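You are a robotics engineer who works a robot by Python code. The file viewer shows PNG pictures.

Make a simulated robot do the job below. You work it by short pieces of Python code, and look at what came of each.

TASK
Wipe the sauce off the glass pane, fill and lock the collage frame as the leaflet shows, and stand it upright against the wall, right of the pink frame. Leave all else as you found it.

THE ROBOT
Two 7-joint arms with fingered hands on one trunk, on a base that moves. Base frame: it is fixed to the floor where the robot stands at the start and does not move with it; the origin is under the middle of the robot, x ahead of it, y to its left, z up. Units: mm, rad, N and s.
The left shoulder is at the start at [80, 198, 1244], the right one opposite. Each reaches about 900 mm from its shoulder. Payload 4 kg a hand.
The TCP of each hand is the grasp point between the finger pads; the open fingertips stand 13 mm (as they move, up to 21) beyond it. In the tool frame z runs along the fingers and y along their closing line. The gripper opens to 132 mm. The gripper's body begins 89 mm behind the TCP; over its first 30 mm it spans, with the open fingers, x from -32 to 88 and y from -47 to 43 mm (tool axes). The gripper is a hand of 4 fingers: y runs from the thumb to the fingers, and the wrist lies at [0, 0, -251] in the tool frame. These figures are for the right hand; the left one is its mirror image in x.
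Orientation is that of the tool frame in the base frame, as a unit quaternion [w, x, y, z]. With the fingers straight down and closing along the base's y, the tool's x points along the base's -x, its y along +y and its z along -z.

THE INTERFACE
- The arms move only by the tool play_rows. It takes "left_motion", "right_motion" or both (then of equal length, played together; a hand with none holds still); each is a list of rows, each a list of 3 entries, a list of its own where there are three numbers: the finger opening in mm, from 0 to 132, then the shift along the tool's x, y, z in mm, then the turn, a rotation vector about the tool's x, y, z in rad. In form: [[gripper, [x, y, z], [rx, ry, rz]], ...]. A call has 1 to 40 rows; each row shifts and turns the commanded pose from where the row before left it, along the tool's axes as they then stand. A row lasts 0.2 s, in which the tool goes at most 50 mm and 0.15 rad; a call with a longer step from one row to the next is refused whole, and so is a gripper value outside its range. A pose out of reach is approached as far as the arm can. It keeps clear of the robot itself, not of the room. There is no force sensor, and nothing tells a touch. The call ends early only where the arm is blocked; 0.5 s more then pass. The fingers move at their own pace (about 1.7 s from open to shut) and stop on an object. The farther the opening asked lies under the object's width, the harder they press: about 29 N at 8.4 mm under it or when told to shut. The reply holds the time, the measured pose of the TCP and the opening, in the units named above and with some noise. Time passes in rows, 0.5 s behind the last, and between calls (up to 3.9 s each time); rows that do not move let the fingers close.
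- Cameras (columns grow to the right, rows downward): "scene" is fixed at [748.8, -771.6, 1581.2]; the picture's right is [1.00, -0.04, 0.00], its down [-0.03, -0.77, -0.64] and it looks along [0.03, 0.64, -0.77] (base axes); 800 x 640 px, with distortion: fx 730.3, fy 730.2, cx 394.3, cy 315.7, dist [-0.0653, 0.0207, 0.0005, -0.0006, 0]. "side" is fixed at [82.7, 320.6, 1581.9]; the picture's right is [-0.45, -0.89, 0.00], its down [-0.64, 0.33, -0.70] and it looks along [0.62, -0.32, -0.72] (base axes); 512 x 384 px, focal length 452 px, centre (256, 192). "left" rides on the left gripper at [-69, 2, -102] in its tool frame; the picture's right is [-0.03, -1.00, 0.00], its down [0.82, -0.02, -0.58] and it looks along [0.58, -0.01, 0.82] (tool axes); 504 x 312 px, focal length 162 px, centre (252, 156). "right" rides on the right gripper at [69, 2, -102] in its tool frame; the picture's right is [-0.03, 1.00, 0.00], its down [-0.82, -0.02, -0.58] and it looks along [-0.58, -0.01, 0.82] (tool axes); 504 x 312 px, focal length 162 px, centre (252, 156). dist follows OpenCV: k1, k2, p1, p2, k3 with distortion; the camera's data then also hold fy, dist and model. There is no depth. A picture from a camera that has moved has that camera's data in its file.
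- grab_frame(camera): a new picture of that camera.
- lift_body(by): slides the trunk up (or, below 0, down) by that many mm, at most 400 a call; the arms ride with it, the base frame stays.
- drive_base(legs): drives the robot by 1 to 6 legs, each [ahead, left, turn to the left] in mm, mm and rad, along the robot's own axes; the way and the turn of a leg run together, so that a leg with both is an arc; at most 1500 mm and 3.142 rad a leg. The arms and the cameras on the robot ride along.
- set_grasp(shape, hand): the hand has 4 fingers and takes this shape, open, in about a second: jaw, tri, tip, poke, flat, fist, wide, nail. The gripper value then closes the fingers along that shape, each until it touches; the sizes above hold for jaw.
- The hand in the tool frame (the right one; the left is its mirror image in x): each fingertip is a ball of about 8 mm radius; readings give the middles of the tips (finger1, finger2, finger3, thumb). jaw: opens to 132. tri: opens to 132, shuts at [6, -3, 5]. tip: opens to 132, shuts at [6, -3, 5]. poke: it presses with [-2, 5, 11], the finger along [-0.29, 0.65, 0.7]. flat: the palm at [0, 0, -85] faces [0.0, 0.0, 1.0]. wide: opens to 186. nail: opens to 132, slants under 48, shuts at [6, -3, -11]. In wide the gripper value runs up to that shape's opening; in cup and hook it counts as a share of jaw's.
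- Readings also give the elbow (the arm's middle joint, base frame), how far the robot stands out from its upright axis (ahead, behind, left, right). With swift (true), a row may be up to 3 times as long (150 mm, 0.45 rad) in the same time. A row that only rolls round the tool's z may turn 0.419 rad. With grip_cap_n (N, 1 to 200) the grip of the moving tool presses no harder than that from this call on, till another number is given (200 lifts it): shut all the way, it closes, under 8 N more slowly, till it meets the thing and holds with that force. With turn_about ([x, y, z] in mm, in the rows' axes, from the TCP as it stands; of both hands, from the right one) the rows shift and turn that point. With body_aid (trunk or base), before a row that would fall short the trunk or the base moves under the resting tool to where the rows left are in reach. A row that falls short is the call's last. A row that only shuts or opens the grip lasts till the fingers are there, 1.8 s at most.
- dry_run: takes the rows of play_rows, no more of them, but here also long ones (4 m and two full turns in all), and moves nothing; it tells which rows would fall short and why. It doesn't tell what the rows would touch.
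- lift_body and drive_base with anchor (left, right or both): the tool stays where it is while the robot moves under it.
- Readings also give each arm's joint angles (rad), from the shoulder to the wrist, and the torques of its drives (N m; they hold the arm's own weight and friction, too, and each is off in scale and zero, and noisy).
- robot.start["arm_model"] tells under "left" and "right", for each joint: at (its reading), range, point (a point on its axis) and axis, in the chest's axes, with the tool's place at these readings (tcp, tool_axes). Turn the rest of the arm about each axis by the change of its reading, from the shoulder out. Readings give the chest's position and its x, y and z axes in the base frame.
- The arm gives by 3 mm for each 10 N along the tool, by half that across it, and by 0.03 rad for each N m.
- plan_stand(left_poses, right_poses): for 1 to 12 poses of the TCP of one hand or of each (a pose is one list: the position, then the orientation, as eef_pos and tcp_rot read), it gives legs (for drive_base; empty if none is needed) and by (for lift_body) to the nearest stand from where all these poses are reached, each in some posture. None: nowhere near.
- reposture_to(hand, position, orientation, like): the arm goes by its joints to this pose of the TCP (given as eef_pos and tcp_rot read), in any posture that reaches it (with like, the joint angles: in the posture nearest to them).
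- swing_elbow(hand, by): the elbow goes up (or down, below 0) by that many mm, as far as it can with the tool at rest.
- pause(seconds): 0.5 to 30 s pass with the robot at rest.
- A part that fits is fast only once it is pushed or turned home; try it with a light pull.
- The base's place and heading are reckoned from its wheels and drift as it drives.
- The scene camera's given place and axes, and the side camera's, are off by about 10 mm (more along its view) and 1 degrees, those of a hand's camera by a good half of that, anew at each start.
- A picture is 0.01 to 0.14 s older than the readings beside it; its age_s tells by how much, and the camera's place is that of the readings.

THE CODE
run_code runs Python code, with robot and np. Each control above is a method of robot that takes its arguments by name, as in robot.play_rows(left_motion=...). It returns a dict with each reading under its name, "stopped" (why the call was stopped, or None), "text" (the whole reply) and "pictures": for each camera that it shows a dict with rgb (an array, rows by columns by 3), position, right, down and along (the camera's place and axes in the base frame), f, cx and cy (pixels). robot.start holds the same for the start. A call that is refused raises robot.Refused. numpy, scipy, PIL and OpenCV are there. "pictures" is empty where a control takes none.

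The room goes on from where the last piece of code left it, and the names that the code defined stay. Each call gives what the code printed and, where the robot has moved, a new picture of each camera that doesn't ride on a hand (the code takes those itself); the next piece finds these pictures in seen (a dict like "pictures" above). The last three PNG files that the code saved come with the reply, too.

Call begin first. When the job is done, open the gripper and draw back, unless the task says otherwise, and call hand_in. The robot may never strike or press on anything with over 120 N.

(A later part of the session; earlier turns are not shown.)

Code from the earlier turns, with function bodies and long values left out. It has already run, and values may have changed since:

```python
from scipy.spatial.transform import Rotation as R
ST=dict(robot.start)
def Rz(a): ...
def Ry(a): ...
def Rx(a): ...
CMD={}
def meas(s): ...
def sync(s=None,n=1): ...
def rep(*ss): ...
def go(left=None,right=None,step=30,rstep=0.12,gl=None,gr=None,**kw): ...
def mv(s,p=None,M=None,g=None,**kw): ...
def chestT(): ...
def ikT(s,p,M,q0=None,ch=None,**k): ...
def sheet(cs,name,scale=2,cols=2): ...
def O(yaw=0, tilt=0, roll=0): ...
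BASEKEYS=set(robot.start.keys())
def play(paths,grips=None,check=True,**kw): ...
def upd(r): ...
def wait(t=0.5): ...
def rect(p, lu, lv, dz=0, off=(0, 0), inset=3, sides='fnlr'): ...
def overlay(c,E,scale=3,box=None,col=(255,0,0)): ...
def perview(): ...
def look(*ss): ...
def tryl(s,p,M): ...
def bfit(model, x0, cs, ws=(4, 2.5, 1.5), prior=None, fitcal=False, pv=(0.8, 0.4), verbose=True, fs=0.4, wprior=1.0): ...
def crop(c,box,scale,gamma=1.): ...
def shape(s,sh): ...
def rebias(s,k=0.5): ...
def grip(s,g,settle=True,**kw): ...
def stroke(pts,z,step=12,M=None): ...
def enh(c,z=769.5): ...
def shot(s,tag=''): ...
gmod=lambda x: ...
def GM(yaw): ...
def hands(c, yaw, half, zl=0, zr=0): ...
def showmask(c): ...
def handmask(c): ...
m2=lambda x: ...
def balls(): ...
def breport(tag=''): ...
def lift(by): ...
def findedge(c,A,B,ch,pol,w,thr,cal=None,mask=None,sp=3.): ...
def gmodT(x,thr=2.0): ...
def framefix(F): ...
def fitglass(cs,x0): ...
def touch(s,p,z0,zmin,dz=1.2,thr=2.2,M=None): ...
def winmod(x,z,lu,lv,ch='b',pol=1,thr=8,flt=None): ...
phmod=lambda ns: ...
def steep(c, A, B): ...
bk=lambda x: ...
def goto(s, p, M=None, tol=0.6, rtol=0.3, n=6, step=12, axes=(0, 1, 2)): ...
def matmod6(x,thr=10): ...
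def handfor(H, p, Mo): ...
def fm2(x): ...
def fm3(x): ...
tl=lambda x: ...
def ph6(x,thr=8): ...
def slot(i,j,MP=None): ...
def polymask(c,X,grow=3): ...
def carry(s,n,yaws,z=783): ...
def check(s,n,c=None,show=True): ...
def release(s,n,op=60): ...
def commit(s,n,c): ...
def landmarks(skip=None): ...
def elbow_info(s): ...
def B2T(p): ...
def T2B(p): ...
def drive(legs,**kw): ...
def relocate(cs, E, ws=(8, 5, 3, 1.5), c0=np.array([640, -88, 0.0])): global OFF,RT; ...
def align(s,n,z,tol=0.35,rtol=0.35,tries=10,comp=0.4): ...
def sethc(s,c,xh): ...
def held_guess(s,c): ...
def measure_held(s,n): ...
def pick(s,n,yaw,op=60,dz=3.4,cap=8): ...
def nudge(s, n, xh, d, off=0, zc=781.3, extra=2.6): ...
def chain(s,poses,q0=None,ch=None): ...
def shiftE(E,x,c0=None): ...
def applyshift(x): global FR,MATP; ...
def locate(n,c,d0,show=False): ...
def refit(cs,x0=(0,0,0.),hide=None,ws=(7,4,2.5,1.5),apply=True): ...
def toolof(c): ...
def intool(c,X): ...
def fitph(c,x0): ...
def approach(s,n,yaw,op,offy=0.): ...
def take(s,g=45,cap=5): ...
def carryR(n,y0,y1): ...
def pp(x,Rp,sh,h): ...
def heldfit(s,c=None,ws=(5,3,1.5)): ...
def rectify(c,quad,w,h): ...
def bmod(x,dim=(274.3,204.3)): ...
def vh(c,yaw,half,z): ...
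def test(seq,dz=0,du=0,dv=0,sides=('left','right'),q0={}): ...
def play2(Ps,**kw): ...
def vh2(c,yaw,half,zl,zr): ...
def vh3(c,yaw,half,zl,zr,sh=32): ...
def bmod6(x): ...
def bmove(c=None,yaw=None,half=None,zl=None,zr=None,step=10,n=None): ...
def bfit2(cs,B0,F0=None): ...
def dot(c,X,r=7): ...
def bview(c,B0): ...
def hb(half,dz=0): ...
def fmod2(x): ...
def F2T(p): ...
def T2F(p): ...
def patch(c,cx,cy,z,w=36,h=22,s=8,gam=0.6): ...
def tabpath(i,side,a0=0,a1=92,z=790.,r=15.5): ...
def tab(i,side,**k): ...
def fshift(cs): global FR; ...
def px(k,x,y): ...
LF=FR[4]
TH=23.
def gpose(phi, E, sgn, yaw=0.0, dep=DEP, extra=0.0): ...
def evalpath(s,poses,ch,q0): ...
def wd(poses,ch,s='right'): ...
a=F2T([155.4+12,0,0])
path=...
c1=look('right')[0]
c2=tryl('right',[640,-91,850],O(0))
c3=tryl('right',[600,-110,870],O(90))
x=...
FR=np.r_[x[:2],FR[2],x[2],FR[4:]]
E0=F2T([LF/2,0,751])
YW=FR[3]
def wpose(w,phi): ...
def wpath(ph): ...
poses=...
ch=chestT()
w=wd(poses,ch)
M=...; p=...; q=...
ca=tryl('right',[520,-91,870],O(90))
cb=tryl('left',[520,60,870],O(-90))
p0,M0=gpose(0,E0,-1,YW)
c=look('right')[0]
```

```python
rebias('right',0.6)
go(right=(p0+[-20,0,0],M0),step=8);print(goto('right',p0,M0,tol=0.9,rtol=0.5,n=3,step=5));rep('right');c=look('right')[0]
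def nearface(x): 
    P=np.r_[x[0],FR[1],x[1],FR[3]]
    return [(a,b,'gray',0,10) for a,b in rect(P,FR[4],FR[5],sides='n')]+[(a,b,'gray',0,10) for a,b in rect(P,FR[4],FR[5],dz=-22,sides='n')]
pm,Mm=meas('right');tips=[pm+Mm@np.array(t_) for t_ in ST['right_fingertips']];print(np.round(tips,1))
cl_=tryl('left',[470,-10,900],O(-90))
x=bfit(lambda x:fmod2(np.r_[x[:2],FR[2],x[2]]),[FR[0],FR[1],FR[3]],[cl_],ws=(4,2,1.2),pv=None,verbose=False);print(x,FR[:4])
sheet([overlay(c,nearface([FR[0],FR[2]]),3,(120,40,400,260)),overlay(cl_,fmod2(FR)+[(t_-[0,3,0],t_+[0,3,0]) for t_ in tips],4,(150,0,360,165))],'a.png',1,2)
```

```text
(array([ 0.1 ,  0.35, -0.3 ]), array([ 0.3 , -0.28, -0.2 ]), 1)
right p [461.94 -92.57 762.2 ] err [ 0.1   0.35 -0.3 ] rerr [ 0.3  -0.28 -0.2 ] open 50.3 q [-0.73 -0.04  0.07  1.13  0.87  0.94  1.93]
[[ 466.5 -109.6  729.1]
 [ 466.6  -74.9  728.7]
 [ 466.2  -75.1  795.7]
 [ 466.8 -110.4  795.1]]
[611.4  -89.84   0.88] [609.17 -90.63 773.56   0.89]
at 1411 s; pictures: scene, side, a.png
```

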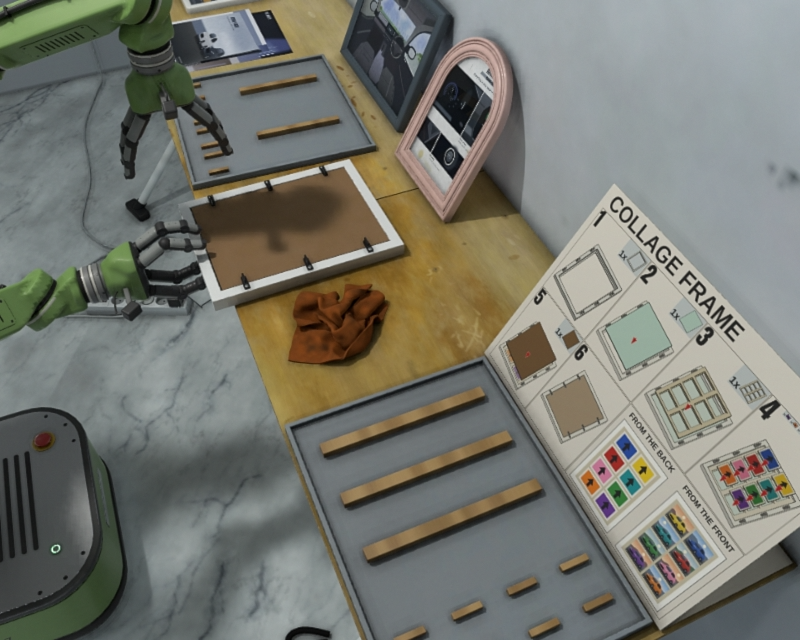

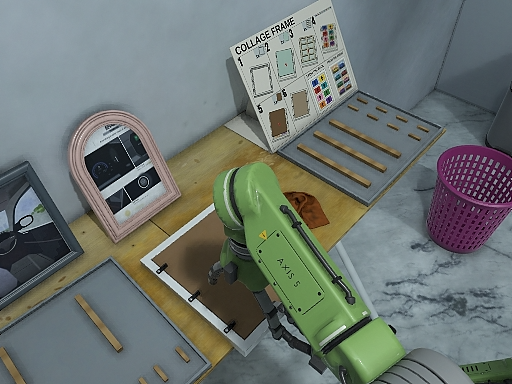

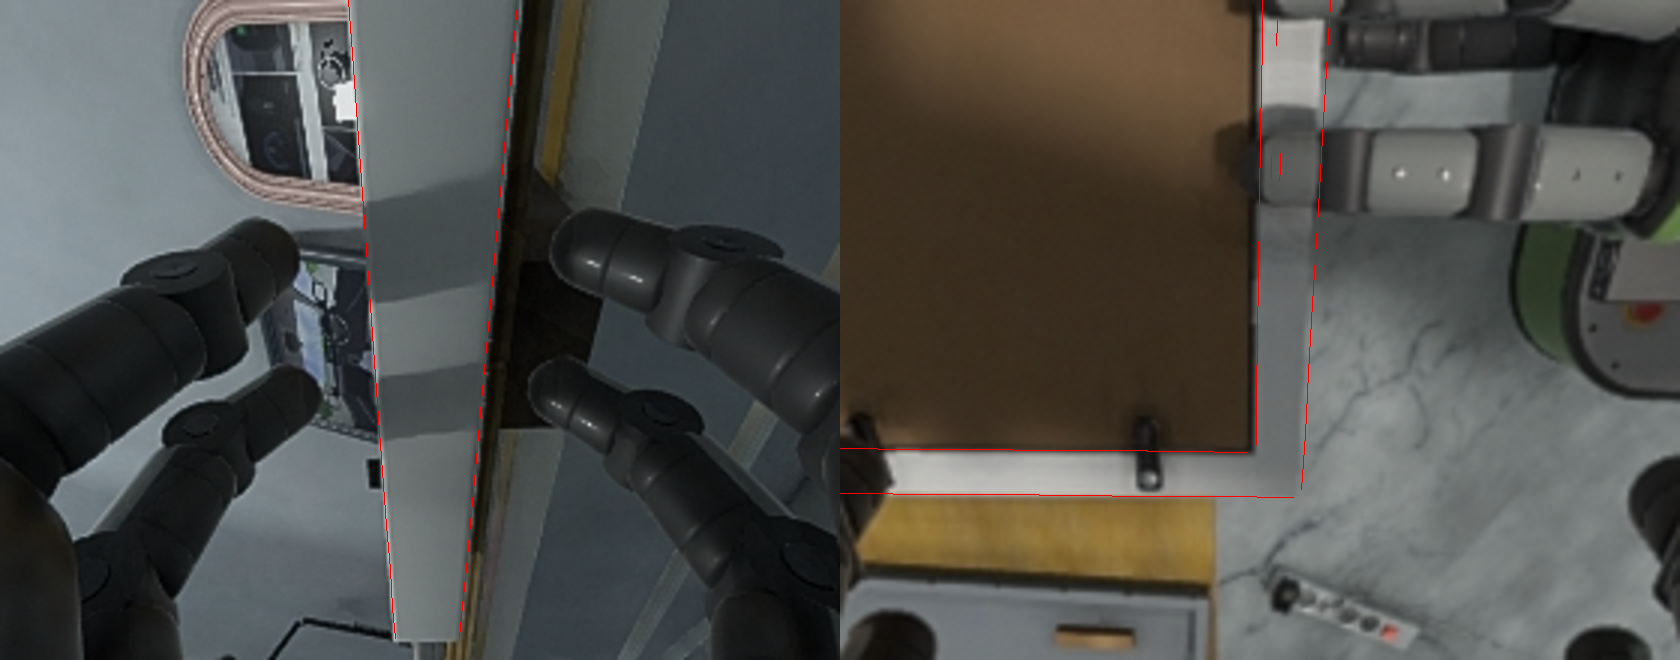

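```python
E1=E0+[2.0,0.5,0]
p1=p0+[4.8,0.3,-0.5];mv('right',p1,M0,step=2.5);rep('right')
print(grip('right',0));rep('right');c,cl_=look('right','left')
print(ST['right_fingertips'],ST['right_joint torques'])
sheet([crop(c,(120,40,400,260),3),crop(cl_,(150,0,360,165),4)],'a.png',1,2)
```

```text
right p [466.93 -92.89 761.5 ] err [ 0.29 -0.27 -0.5 ] rerr [ 0.3  -0.28 -0.2 ] open 50.3 q [-0.72 -0.03  0.07  1.11  0.86  0.93  1.95]
19.4
right p [469.41 -92.2  761.7 ] err [ 2.78  0.43 -0.3 ] rerr [ 0.14 -0.2  -0.13] open 19.4 q [-0.71 -0.03  0.07  1.11  0.86  0.93  1.95]
[[17.9, 16.0, 4.8], [-18.4, 16.9, 3.3], [-18.1, -16.6, 4.0], [17.1, -16.1, 5.1]] [-1.28, 6.01, 7.04, 6.09, -0.17, 0.38, 0.16]
at 1414 s; pictures: scene, side, a.png
```

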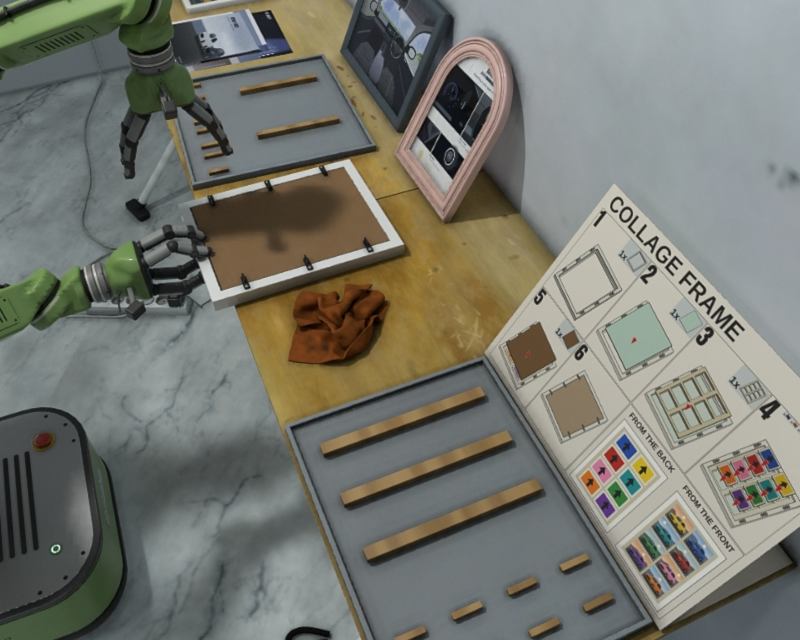

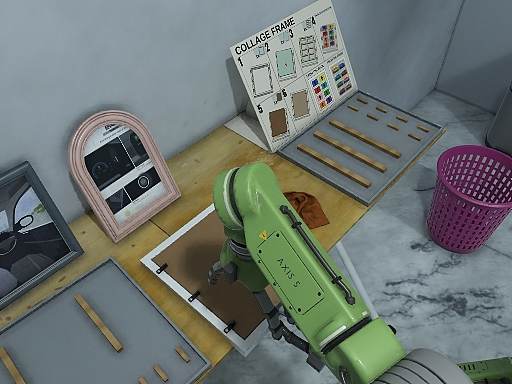

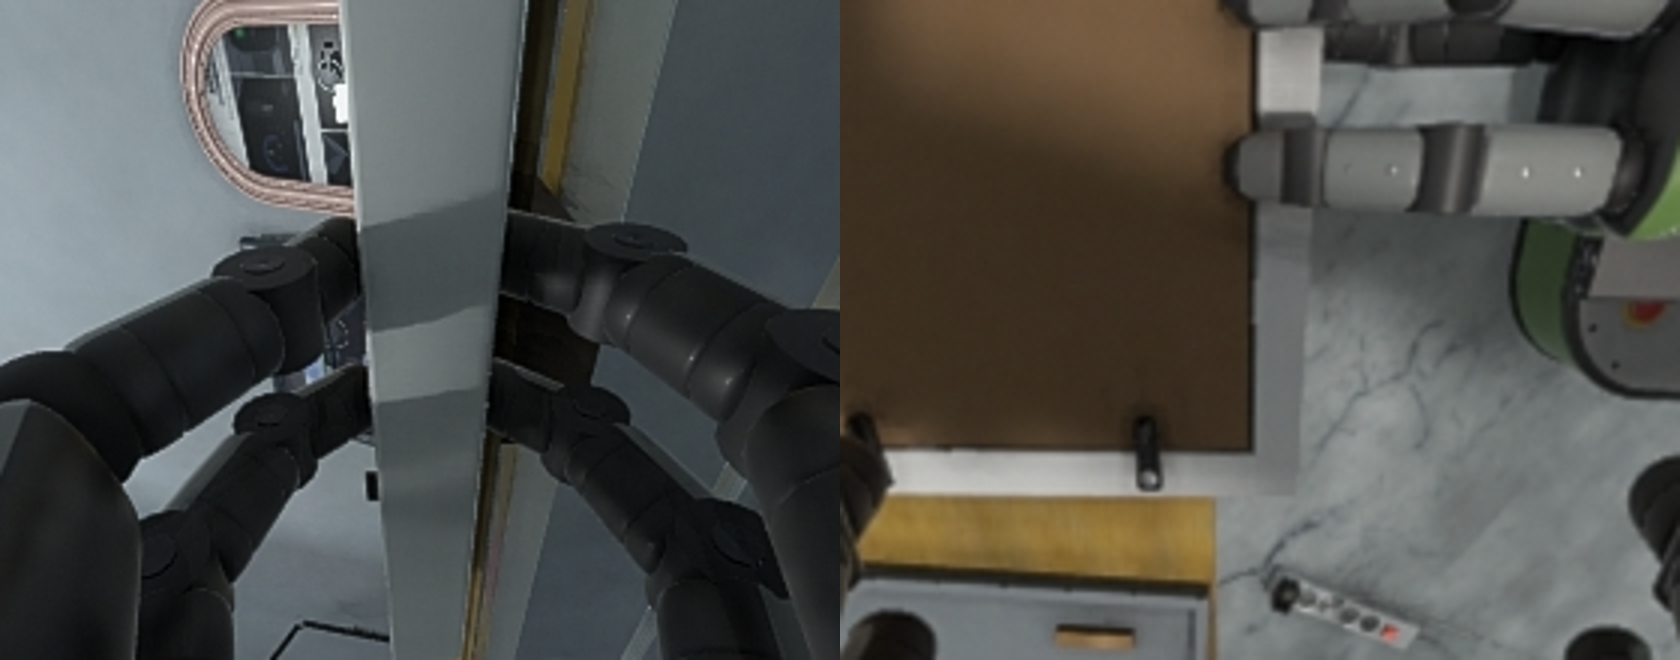

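```python
mv('left',[430,250,920],step=25)
DP=15.;pc=CMD['right'][0]+[1.5,0.3,0];E1=E0+(pc-gpose(0,E0,-1,YW,DP)[0]);print(E1)
play({'right':[gpose(ph,E1,-1,YW,DP) for ph in (0.3,0.8,1.6,2.6,4,6,8,10,12,14,16,17.7,19,20)]});rep('right');c=look('right')[0]
print(ST['right_fingertips'],ST['right_joint torques'])
sheet([crop(c,(120,40,400,260),3)],'a.png',1,2)
```

```text
[768.81 -87.63 750.5 ]
right p [490.16 -91.32 863.1 ] err [-0.04  0.67 -1.06] rerr [ 0.01  0.2  -0.05] open 19.9 q [-0.64 -0.36  0.65  1.42  2.01  0.91  0.73]
[[17.7, 16.8, 4.9], [-17.8, 17.1, 5.1], [-18.1, -16.6, 4.0], [17.9, -15.3, 3.6]] [-0.52, 9.79, 14.07, 10.71, -1.09, -1.2, 0.14]
at 1421 s; pictures: scene, side, a.png
```

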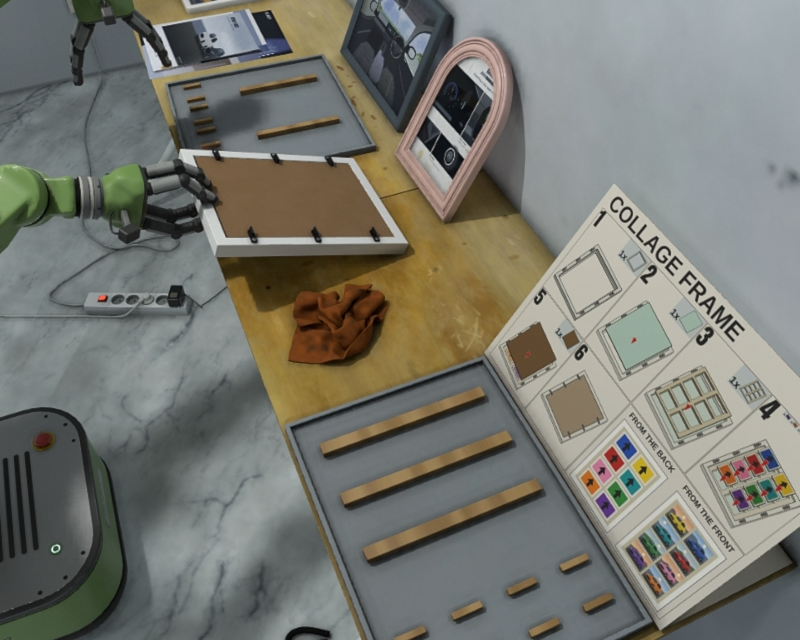

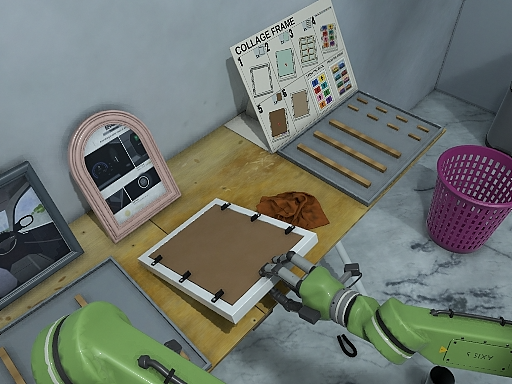

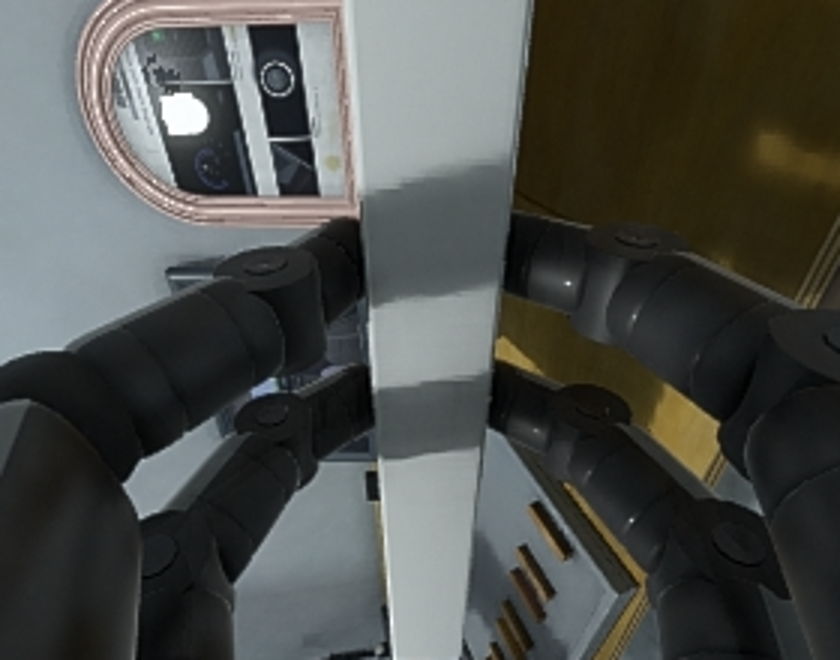

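```python
play({'right':[gpose(ph,E1,-1,YW,DP) for ph in np.r_[20.6,21.8,np.arange(23.5,64,2.25),65.5,66.5,67]]});rep('right');c=look('right')[0]
print(ST['right_fingertips'],ST['right_joint torques'])
sheet([crop(c,(120,40,400,260),3)],'a.png',1,2)
```

```text
right p [ 662.89  -89.58 1030.4 ] err [ 0.98 -0.28 -1.4 ] rerr [0.12 0.   0.23] open 19.9 q [-0.34  0.97  0.59  0.37  2.43  1.87 -0.3 ]
[[17.7, 16.8, 4.9], [-18.2, 17.0, 4.1], [-18.1, -16.6, 4.0], [17.9, -15.3, 3.6]] [-0.8, 26.05, 18.12, 10.42, -0.11, -0.67, 0.16]
at 1427 s; pictures: scene, side, a.png
```

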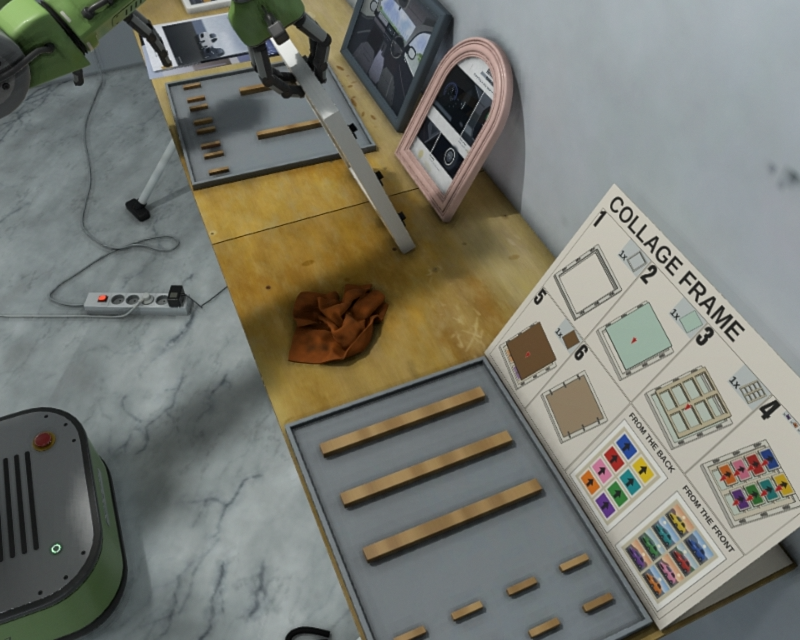

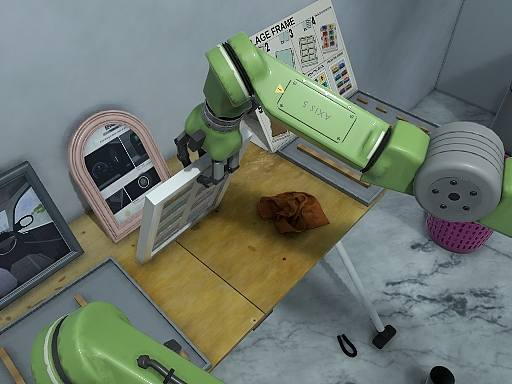

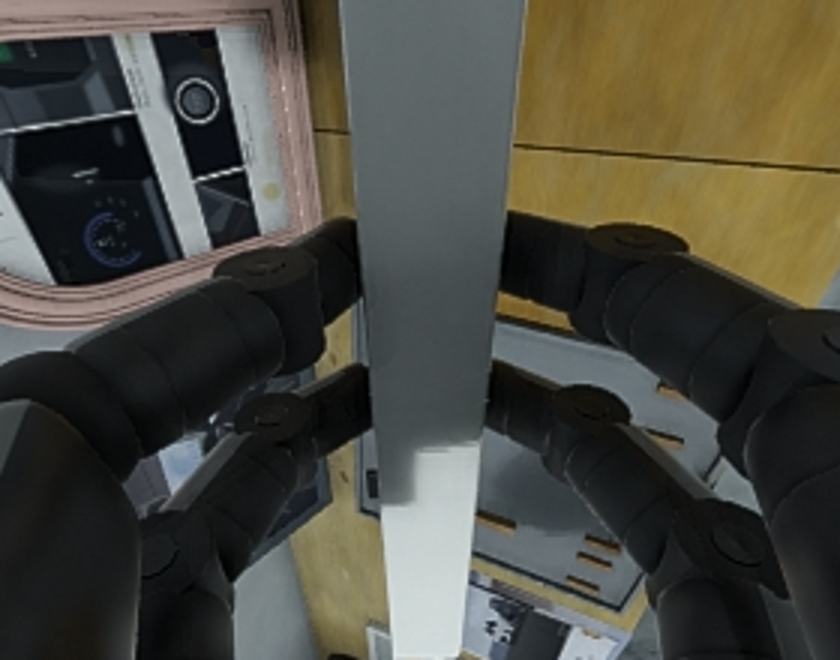

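```python
pb=CMD['right'][0].copy()
drive([[185,0,0]],anchor='right');rep();print(meas('right')[0]-pb,ST['right_joint torques'],chestT()[0]);c=look('right')[0]
sheet([crop(c,(120,40,400,260),3)],'a.png',1,2)
```

```text
base [ 90.5  -97.27   0.  ] heading -0.5
left p [615.48 247.35 920.4 ] err [0. 0. 0.] rerr [0. 0. 0.] open 131.7 q [ 0.33 -0.04  1.48  0.49  0.99 -2.51  0.67]
right p [ 659.03  -90.84 1033.  ] err [0. 0. 0.] rerr [-0. -0.  0.] open 19.3 q [-0.48  0.01  1.47  0.75  2.08  2.37 -0.52]
[-2.88 -1.54  1.2 ] [-0.05, 14.77, 15.5, 8.21, -0.52, -0.72, 0.21] [  94.81  -92.13 1253.6 ]
at 1433 s; pictures: scene, side, a.png
```

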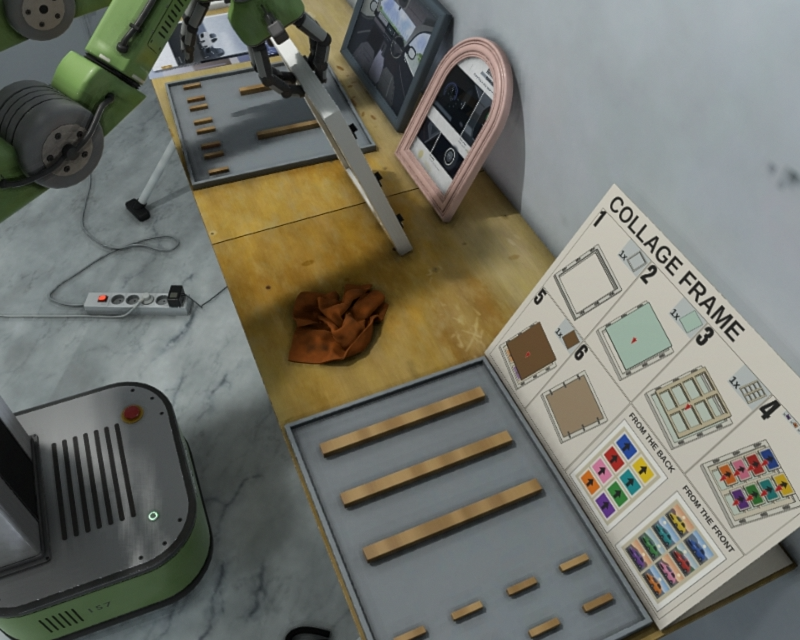

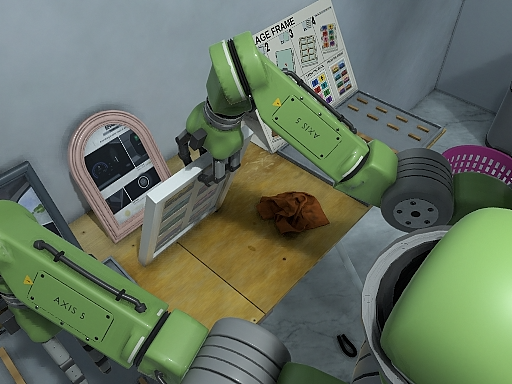

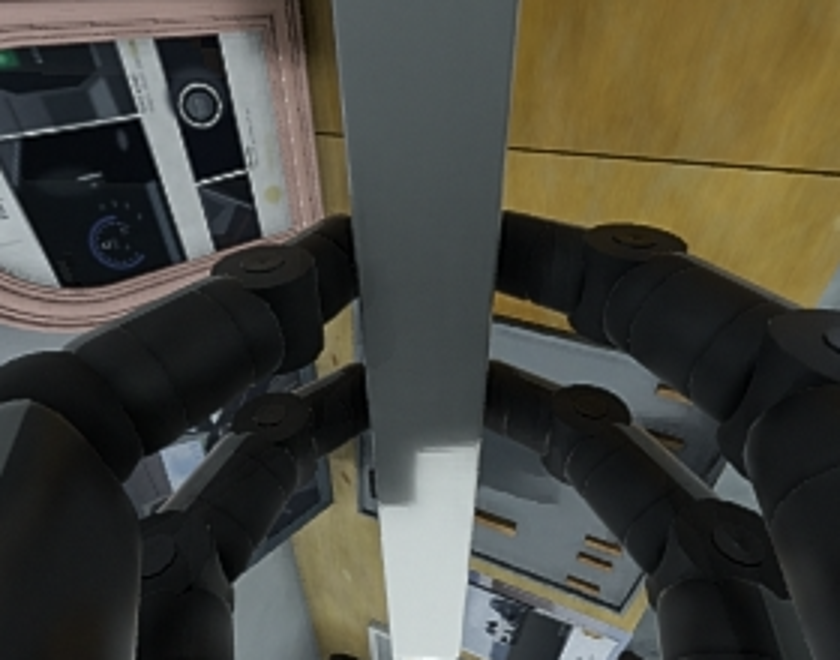

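```python
E2=E1+[-6,-1,0.3]
play({'right':[gpose(ph,E2,-1,YW,DP) for ph in np.r_[67.5,68.5,np.arange(70,88,2.),88.5,89.5,90]]});rep('right');print(ST['right_joint torques'],ST['right_fingertips'])
c=look('right')[0]
print(O(-180,50)[:,2],O(-180,50)[:,0])
cf=tryl('left',[600,200,950],O(-180));cf=tryl('left',[600,60,900],O(-215,35))
sheet([crop(c,(120,40,400,260),3),crop(cf,(60,0,444,312),2.2,0.8)],'a.png',1,2)
```

```text
right p [ 778.02  -90.05 1048.6 ] err [ 3.72 -1.6  -2.91] rerr [ 0.07 -0.09  0.21] open 19.6 q [-0.33  1.34  0.25  0.27  2.27  2.35 -0.57]
[-1.22, 28.0, 18.46, 10.62, 0.24, 0.09, 0.19] [[18.7, 15.6, 4.3], [-17.6, 15.8, 3.9], [-18.1, -16.6, 4.0], [19.1, -16.6, 4.6]]
[ 0.77  0.   -0.64] [0.64 0.   0.77]
at 1443 s; pictures: scene, side, a.png
```

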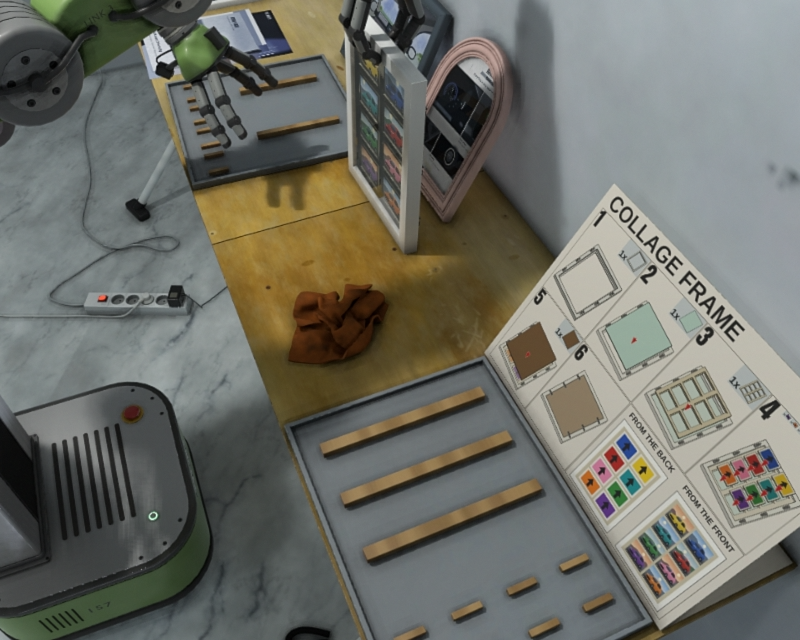

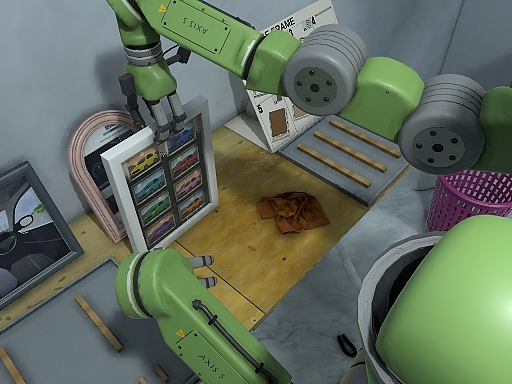

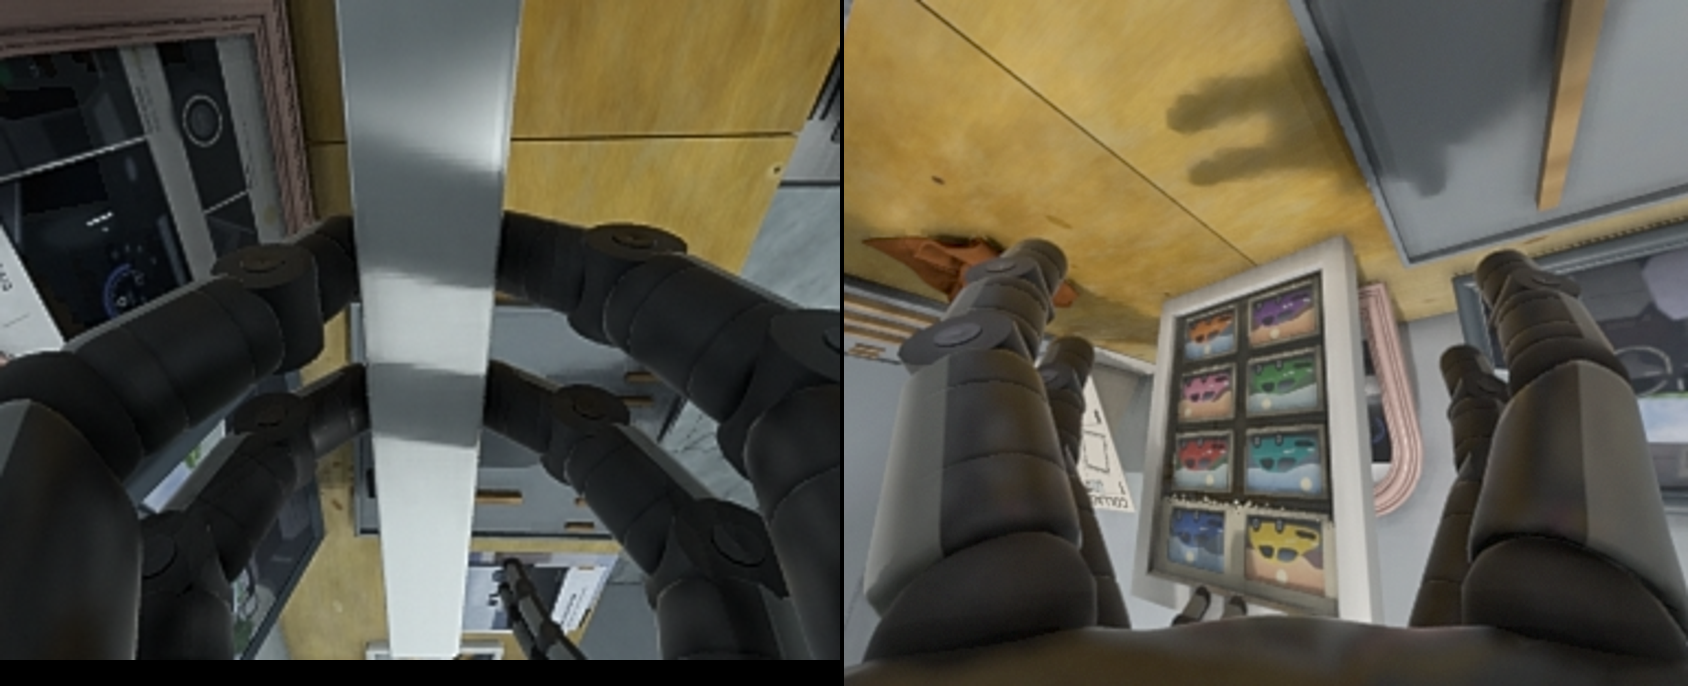

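```python
mv('left',[600,160,930],O(-200,20),step=25)
Mv=O(90);p=CMD['right'][0]
play({'right':[(p+d,CMD['right'][1]) for d in np.array([[-0.5,0,1],[-1.5,0,2.5],[-2.5,0,4.5],[-3.5,0,7],[-5,0,11],[-7,0,16],[-9,0,21],[-10,0,24],[-10,0,25]])]});rep('right');print(ST['right_joint torques'],ST['right_fingertips'])
c1=look('right')[0]
def smooth(s,p,M=None,step=10,n=None):
    p0,M0=CMD[s];p=np.array(p,float);M=M0 if M is None else M;rv=R.from_matrix(M0.T@M).as_rotvec()
    n=n or max(3,int(1.4*np.linalg.norm(p-p0)/step),int(1.4*np.linalg.norm(rv)/0.04));fs=(1-np.cos(np.pi*np.arange(1,n+1)/n))/2*0.8+0.2*np.arange(1,n+1)/n
    play({s:[(p0+(p-p0)*f,M0@R.from_rotvec(rv*f).as_matrix()) for f in fs]})
if ST['right_opening']>17:
    smooth('right',[762,-301,1075],Mv,step=10);rep('right')
c2=look('right')[0]
sheet([crop(c,(120,40,400,260),3) for c in (c1,c2)],'a.png',1,2)
```

```text
right p [ 765.01  -89.27 1075.9 ] err [ 0.7  -0.82 -0.61] rerr [-0.03 -0.16  0.21] open 19.3 q [-0.34  1.29  0.38  0.25  2.17  2.48 -0.66]
[-1.45, 27.22, 18.31, 9.98, 0.14, 0.26, 0.21] [[18.7, 15.6, 4.3], [-18.0, 16.8, 3.9], [-18.1, -16.6, 4.0], [18.1, -15.6, 4.7]]
right p [ 764.69 -301.99 1072.6 ] err [ 2.69 -0.99 -2.4 ] rerr [ 0.07 -0.09  0.02] open 19.3 q [ 0.01  1.02  0.81  0.17  2.03  2.66 -1.13]
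at 1455 s; pictures: scene, side, a.png
```

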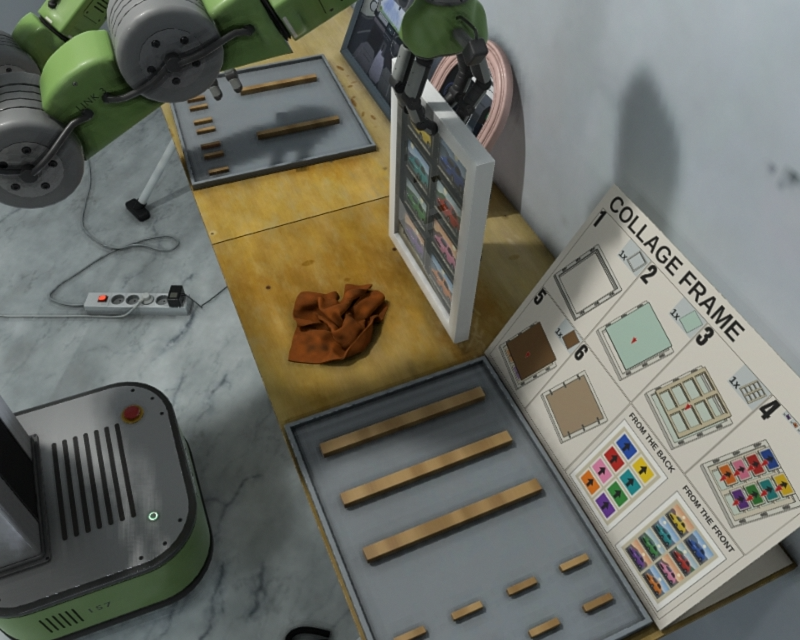

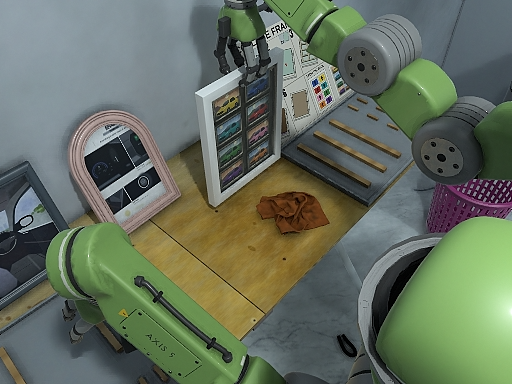

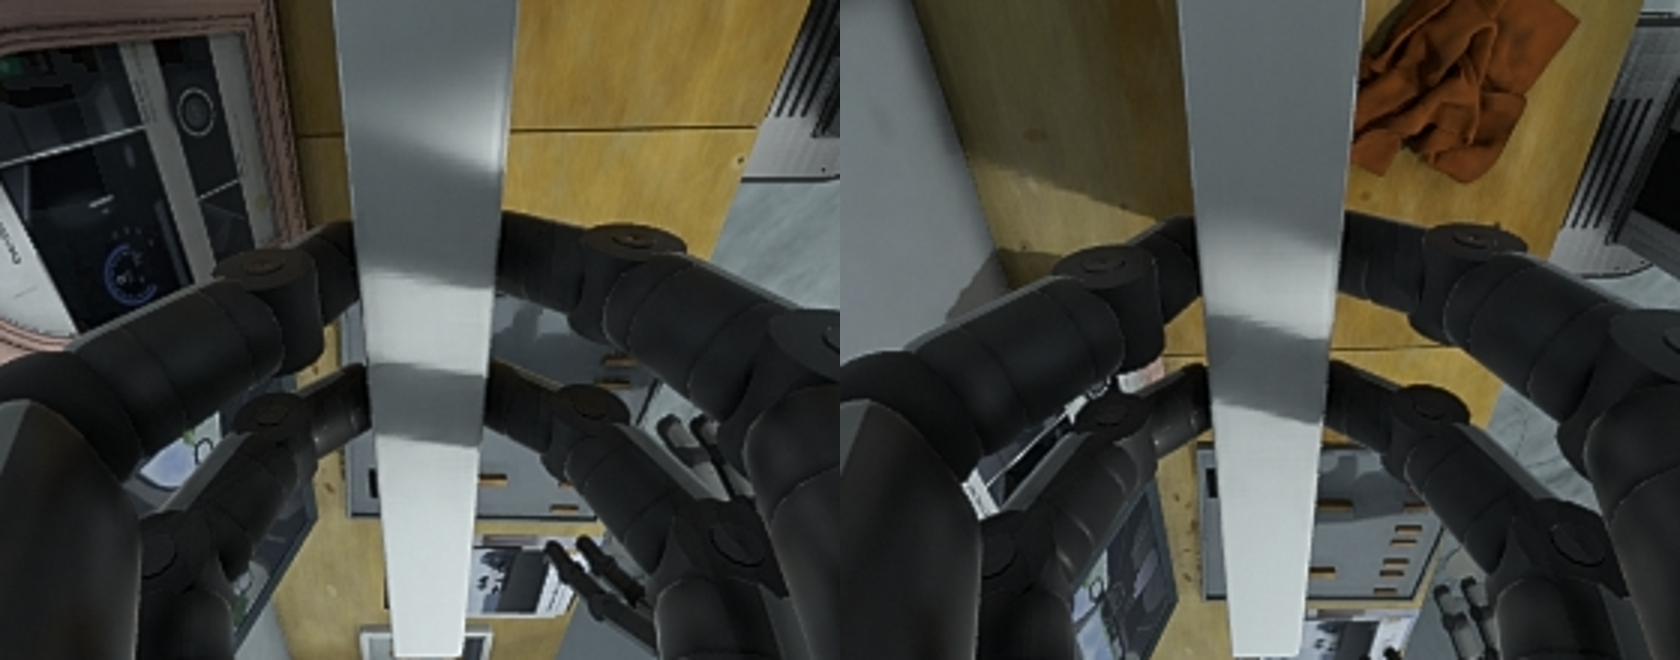

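```python
pb=CMD['right'][0].copy()
r=upd(robot.lift_body(by=110,anchor='right'));wait(0.6);sync();print(r.get('stopped'),meas('right')[0]-pb,chestT()[0])
drive([[150,0,0]],anchor='right');rep();print(meas('right')[0]-pb,chestT()[0])
smooth('right',pb,Mv);rep('right')
v1=tryl('left',[700,0,1000],O(-230,35));v2=tryl('left',[640,-80,900],O(-230,35))
sheet([np.ascontiguousarray(np.rot90(crop(c,(0,0,504,312),1.7,0.8),2)) for c in (v1,v2) if c],'a.png',1,2)
```

```text
None [ 1.54 -1.53 -3.3 ] [  97.16  -96.81 1302.9 ]
base [206.57 -96.05   0.  ] heading -0.79
NOTE ['cut short: leg 1']
left p [ 715.68  156.99 1004.8 ] err [0. 0. 0.] rerr [ 0. -0.  0.] open 131.7 q [ 0.26 -0.47  1.46  1.21  1.14 -2.44 -1.13]
right p [ 764.24 -301.19 1072.5 ] err [0. 0. 0.] rerr [-0. -0.  0.] open 19.3 q [ 0.01  0.21  1.63  0.2   1.92  2.79 -1.25]
[ 2.24 -0.19 -2.5 ] [ 210.24  -94.72 1303.  ]
right p [ 763.74 -301.97 1075.  ] err [ 1.74 -0.97 -0.  ] rerr [ 0.07 -0.09  0.18] open 19.3 q [ 0.01  0.22  1.63  0.22  1.83  2.88 -1.33]
at 1469 s; pictures: scene, side, a.png
```

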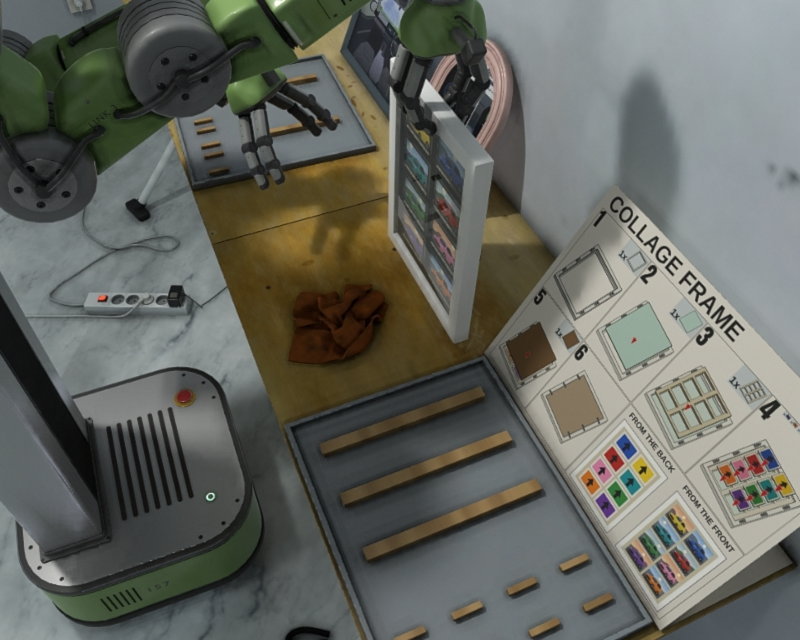

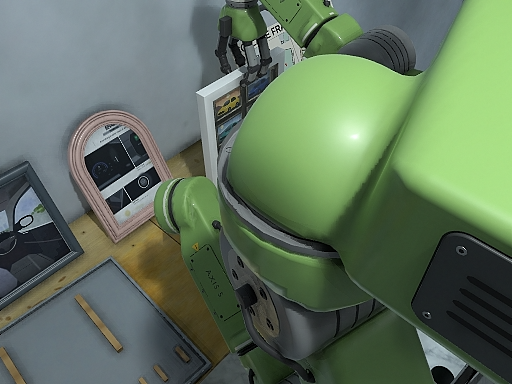

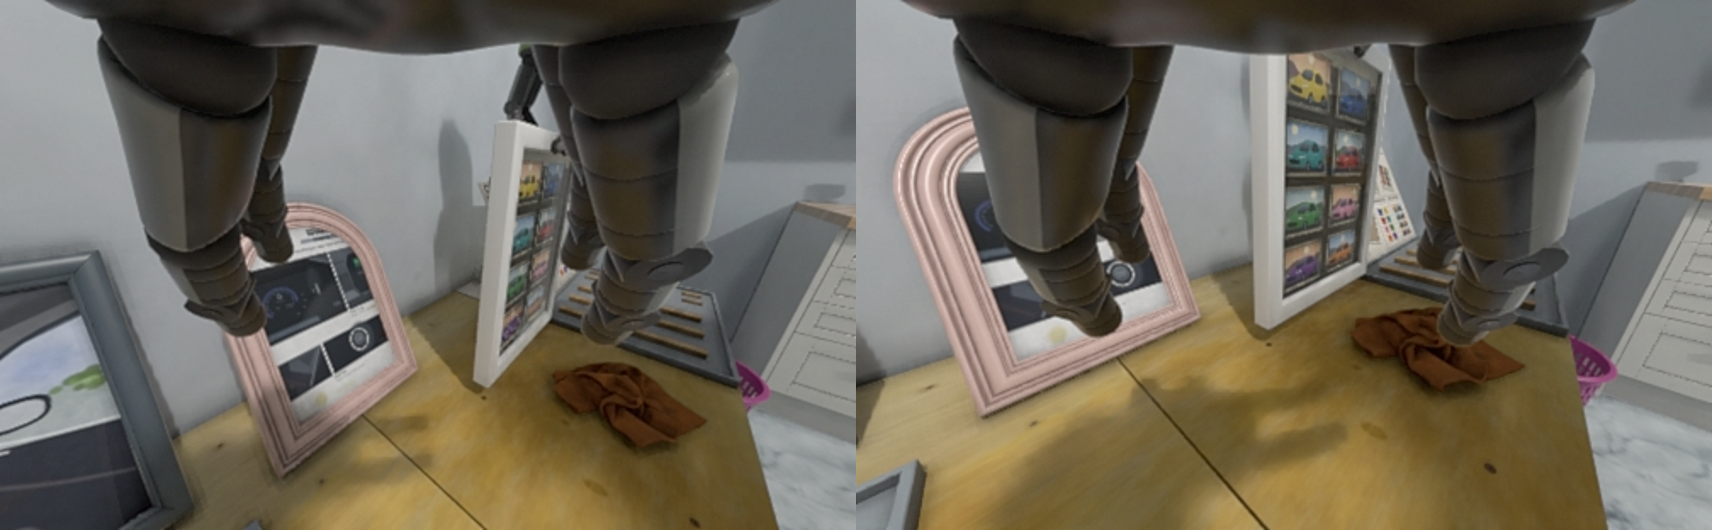

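```python
r=upd(robot.lift_body(by=90,anchor='right'));wait(0.6);sync();print([l for l in r['text'].split('\n') if l.split(':')[0] not in BASEKEYS],meas('right')[0]-pb,chestT()[0]);rep()
ch=chestT();q=np.array(ST['right_joint angles'])
def lpose(th,uf,tilt,v=-302,lift_=0.):
    # th: lean toward the wall about the back-bottom edge at u=uf; tilt: hand's lean from upright (+ = fingers toward the wall)
    t=np.radians(th);d=np.array([np.sin(t),0,np.cos(t)]);n=np.array([np.cos(t),0,-np.sin(t)])
    ball=np.array([uf,v,751+lift_])+(LF-DP)*d-TH/2*n;M=Ry(-tilt)@O(90);return ball-5*M[:,2],M
print(lpose(0,910,20)[1][:,2])
for a in ((0,780,0,-302,23),(0,850,0,-302,15),(0,912,0,-302,10),(0,912,0),(3,912,8),(6,912,18),(8,912,28)):
    p,M=lpose(*a);q,e=ikT('right',p,M,q,ch);print(a,p.round(),round(wd([(p,M)],ch)[0]),round(e),q.round(2))
```

```text
['right hand out of reach, approached as far as the arm can: row 1'] [ 1.1  -1.27 -2.1 ] [ 210.71  -94.89 1333.8 ]
left p [640.24 -77.22 950.9 ] err [0. 0. 0.] rerr [-0. -0. -0.] open 131.7 q [-0.25 -0.77  1.11  1.66  0.89 -1.78 -1.57]
right p [ 763.1  -302.27 1072.9 ] err [0. 0. 0.] rerr [-0. -0.  0.] open 19.3 q [ 0.01  0.13  1.55  0.35  1.94  2.77 -1.23]
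[ 0.34  0.   -0.94]
(0, 780, 0, -302, 23) [ 768. -302. 1075.] 480 0 [ 0.01  0.18  1.51  0.35  1.94  2.76 -1.22]
(0, 850, 0, -302, 15) [ 838. -302. 1067.] 550 0 [ 0.    0.57  1.02  0.4   2.06  2.62 -1.09]
(0, 912, 0, -302, 10) [ 900. -302. 1062.] 612 0 [ 0.    0.99  0.47  0.41  2.24  2.38 -0.91]
(0, 912, 0) [ 900. -302. 1052.] 613 0 [ 0.    0.98  0.45  0.43  2.26  2.36 -0.89]
(3, 912, 8) [ 915. -302. 1052.] 593 0 [ 0.    0.84  0.53  0.58  2.32  2.28 -0.84]
(6, 912, 18) [ 930. -302. 1051.] 565 0 [ 0.    0.68  0.57  0.78  2.41  2.14 -0.75]
(8, 912, 28) [ 939. -302. 1050.] 537 0 [ 0.01  0.54  0.59  0.97  2.5   1.97 -0.66]
at 1473 s; pictures: scene, side
```

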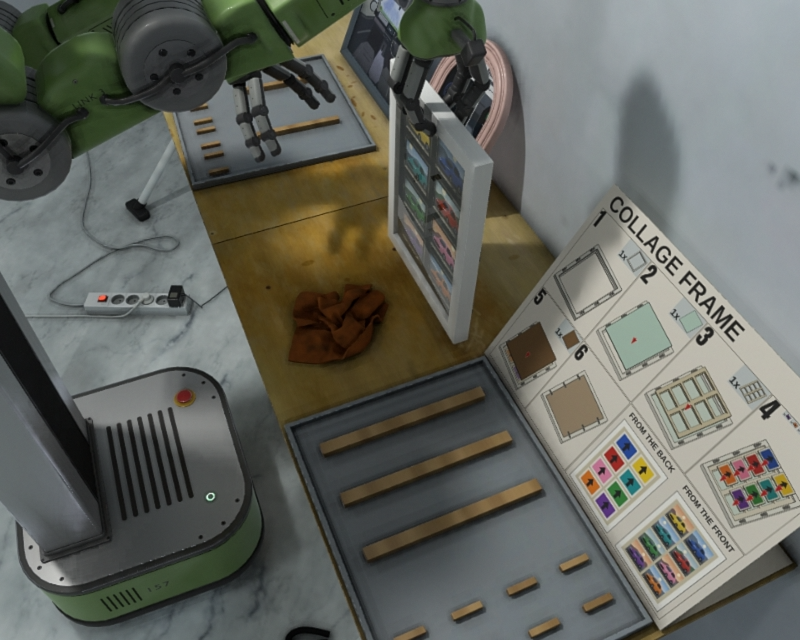

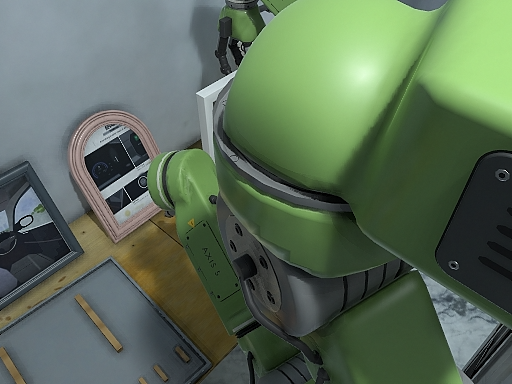

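```python
v3=tryl('left',[660,-200,930],O(-190,35));v4=tryl('left',[650,-330,930],O(-180,35))
def rot(c,box=(0,0,504,312),s=1.7,g=0.8): return np.ascontiguousarray(np.rot90(crop(c,box,s,g),2))
def fpose(x):
    # x: u,v,z of the front-bottom edge's middle; yaw, lean (toward wall), roll
    return np.array(x[:3]),Rz(x[3])@Ry(x[4])@Rx(x[5])
def fedges(x,inner=False):
    o,M=fpose(x);w=FR[5]/2;P=lambda a,b,c_: o+M@np.array([a,b,c_])
    return [(P(0,w,0),P(0,-w,0)),(P(0,-w,0),P(0,-w,LF)),(P(0,-w,LF),P(0,w,LF)),(P(0,w,LF),P(0,w,0)),(P(TH,w,0),P(TH,w,LF)),(P(TH,-w,0),P(TH,-w,LF)),(P(0,w,0),P(TH,w,0)),(P(0,-w,0),P(TH,-w,0)),(P(0,w,LF),P(TH,w,LF)),(P(TH,w,LF),P(TH,-w,LF))]
STAT=[(np.array([793.6,-440.5,752.6]),np.array([947.2,-439.1,1015.5])),(np.array([855,-167,756.]),np.array([851,34,758.])),(np.array([986,-437,751.]),np.array([986,-170,751.]))]
pm,Mm=meas('right');xg=np.r_[pm[0]-11.5,pm[1],pm[2]-5-(LF-DP),0,0,0];print(xg)
sheet([np.ascontiguousarray(np.rot90(overlay(c,fedges(xg)+STAT,3,(110,90,394,300)),2)) for c in (v3,v4,v2,v1) if c],'a.png',1,2)
```

```text
left [650, -330, 930] DRY: left hand would fall short: row 2, 3, 4, 5 (row 2: the arm would meet the other arm; short by 7.0 mm and 0.017 rad; the last pose is in reach with the trunk moved by 50.0 mm; with body_aid the robot looks for a place from which the rows are in reach)
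left 
[ 750.42 -302.59  771.29    0.      0.      0.  ]
at 1475 s; pictures: scene, side, a.png
```

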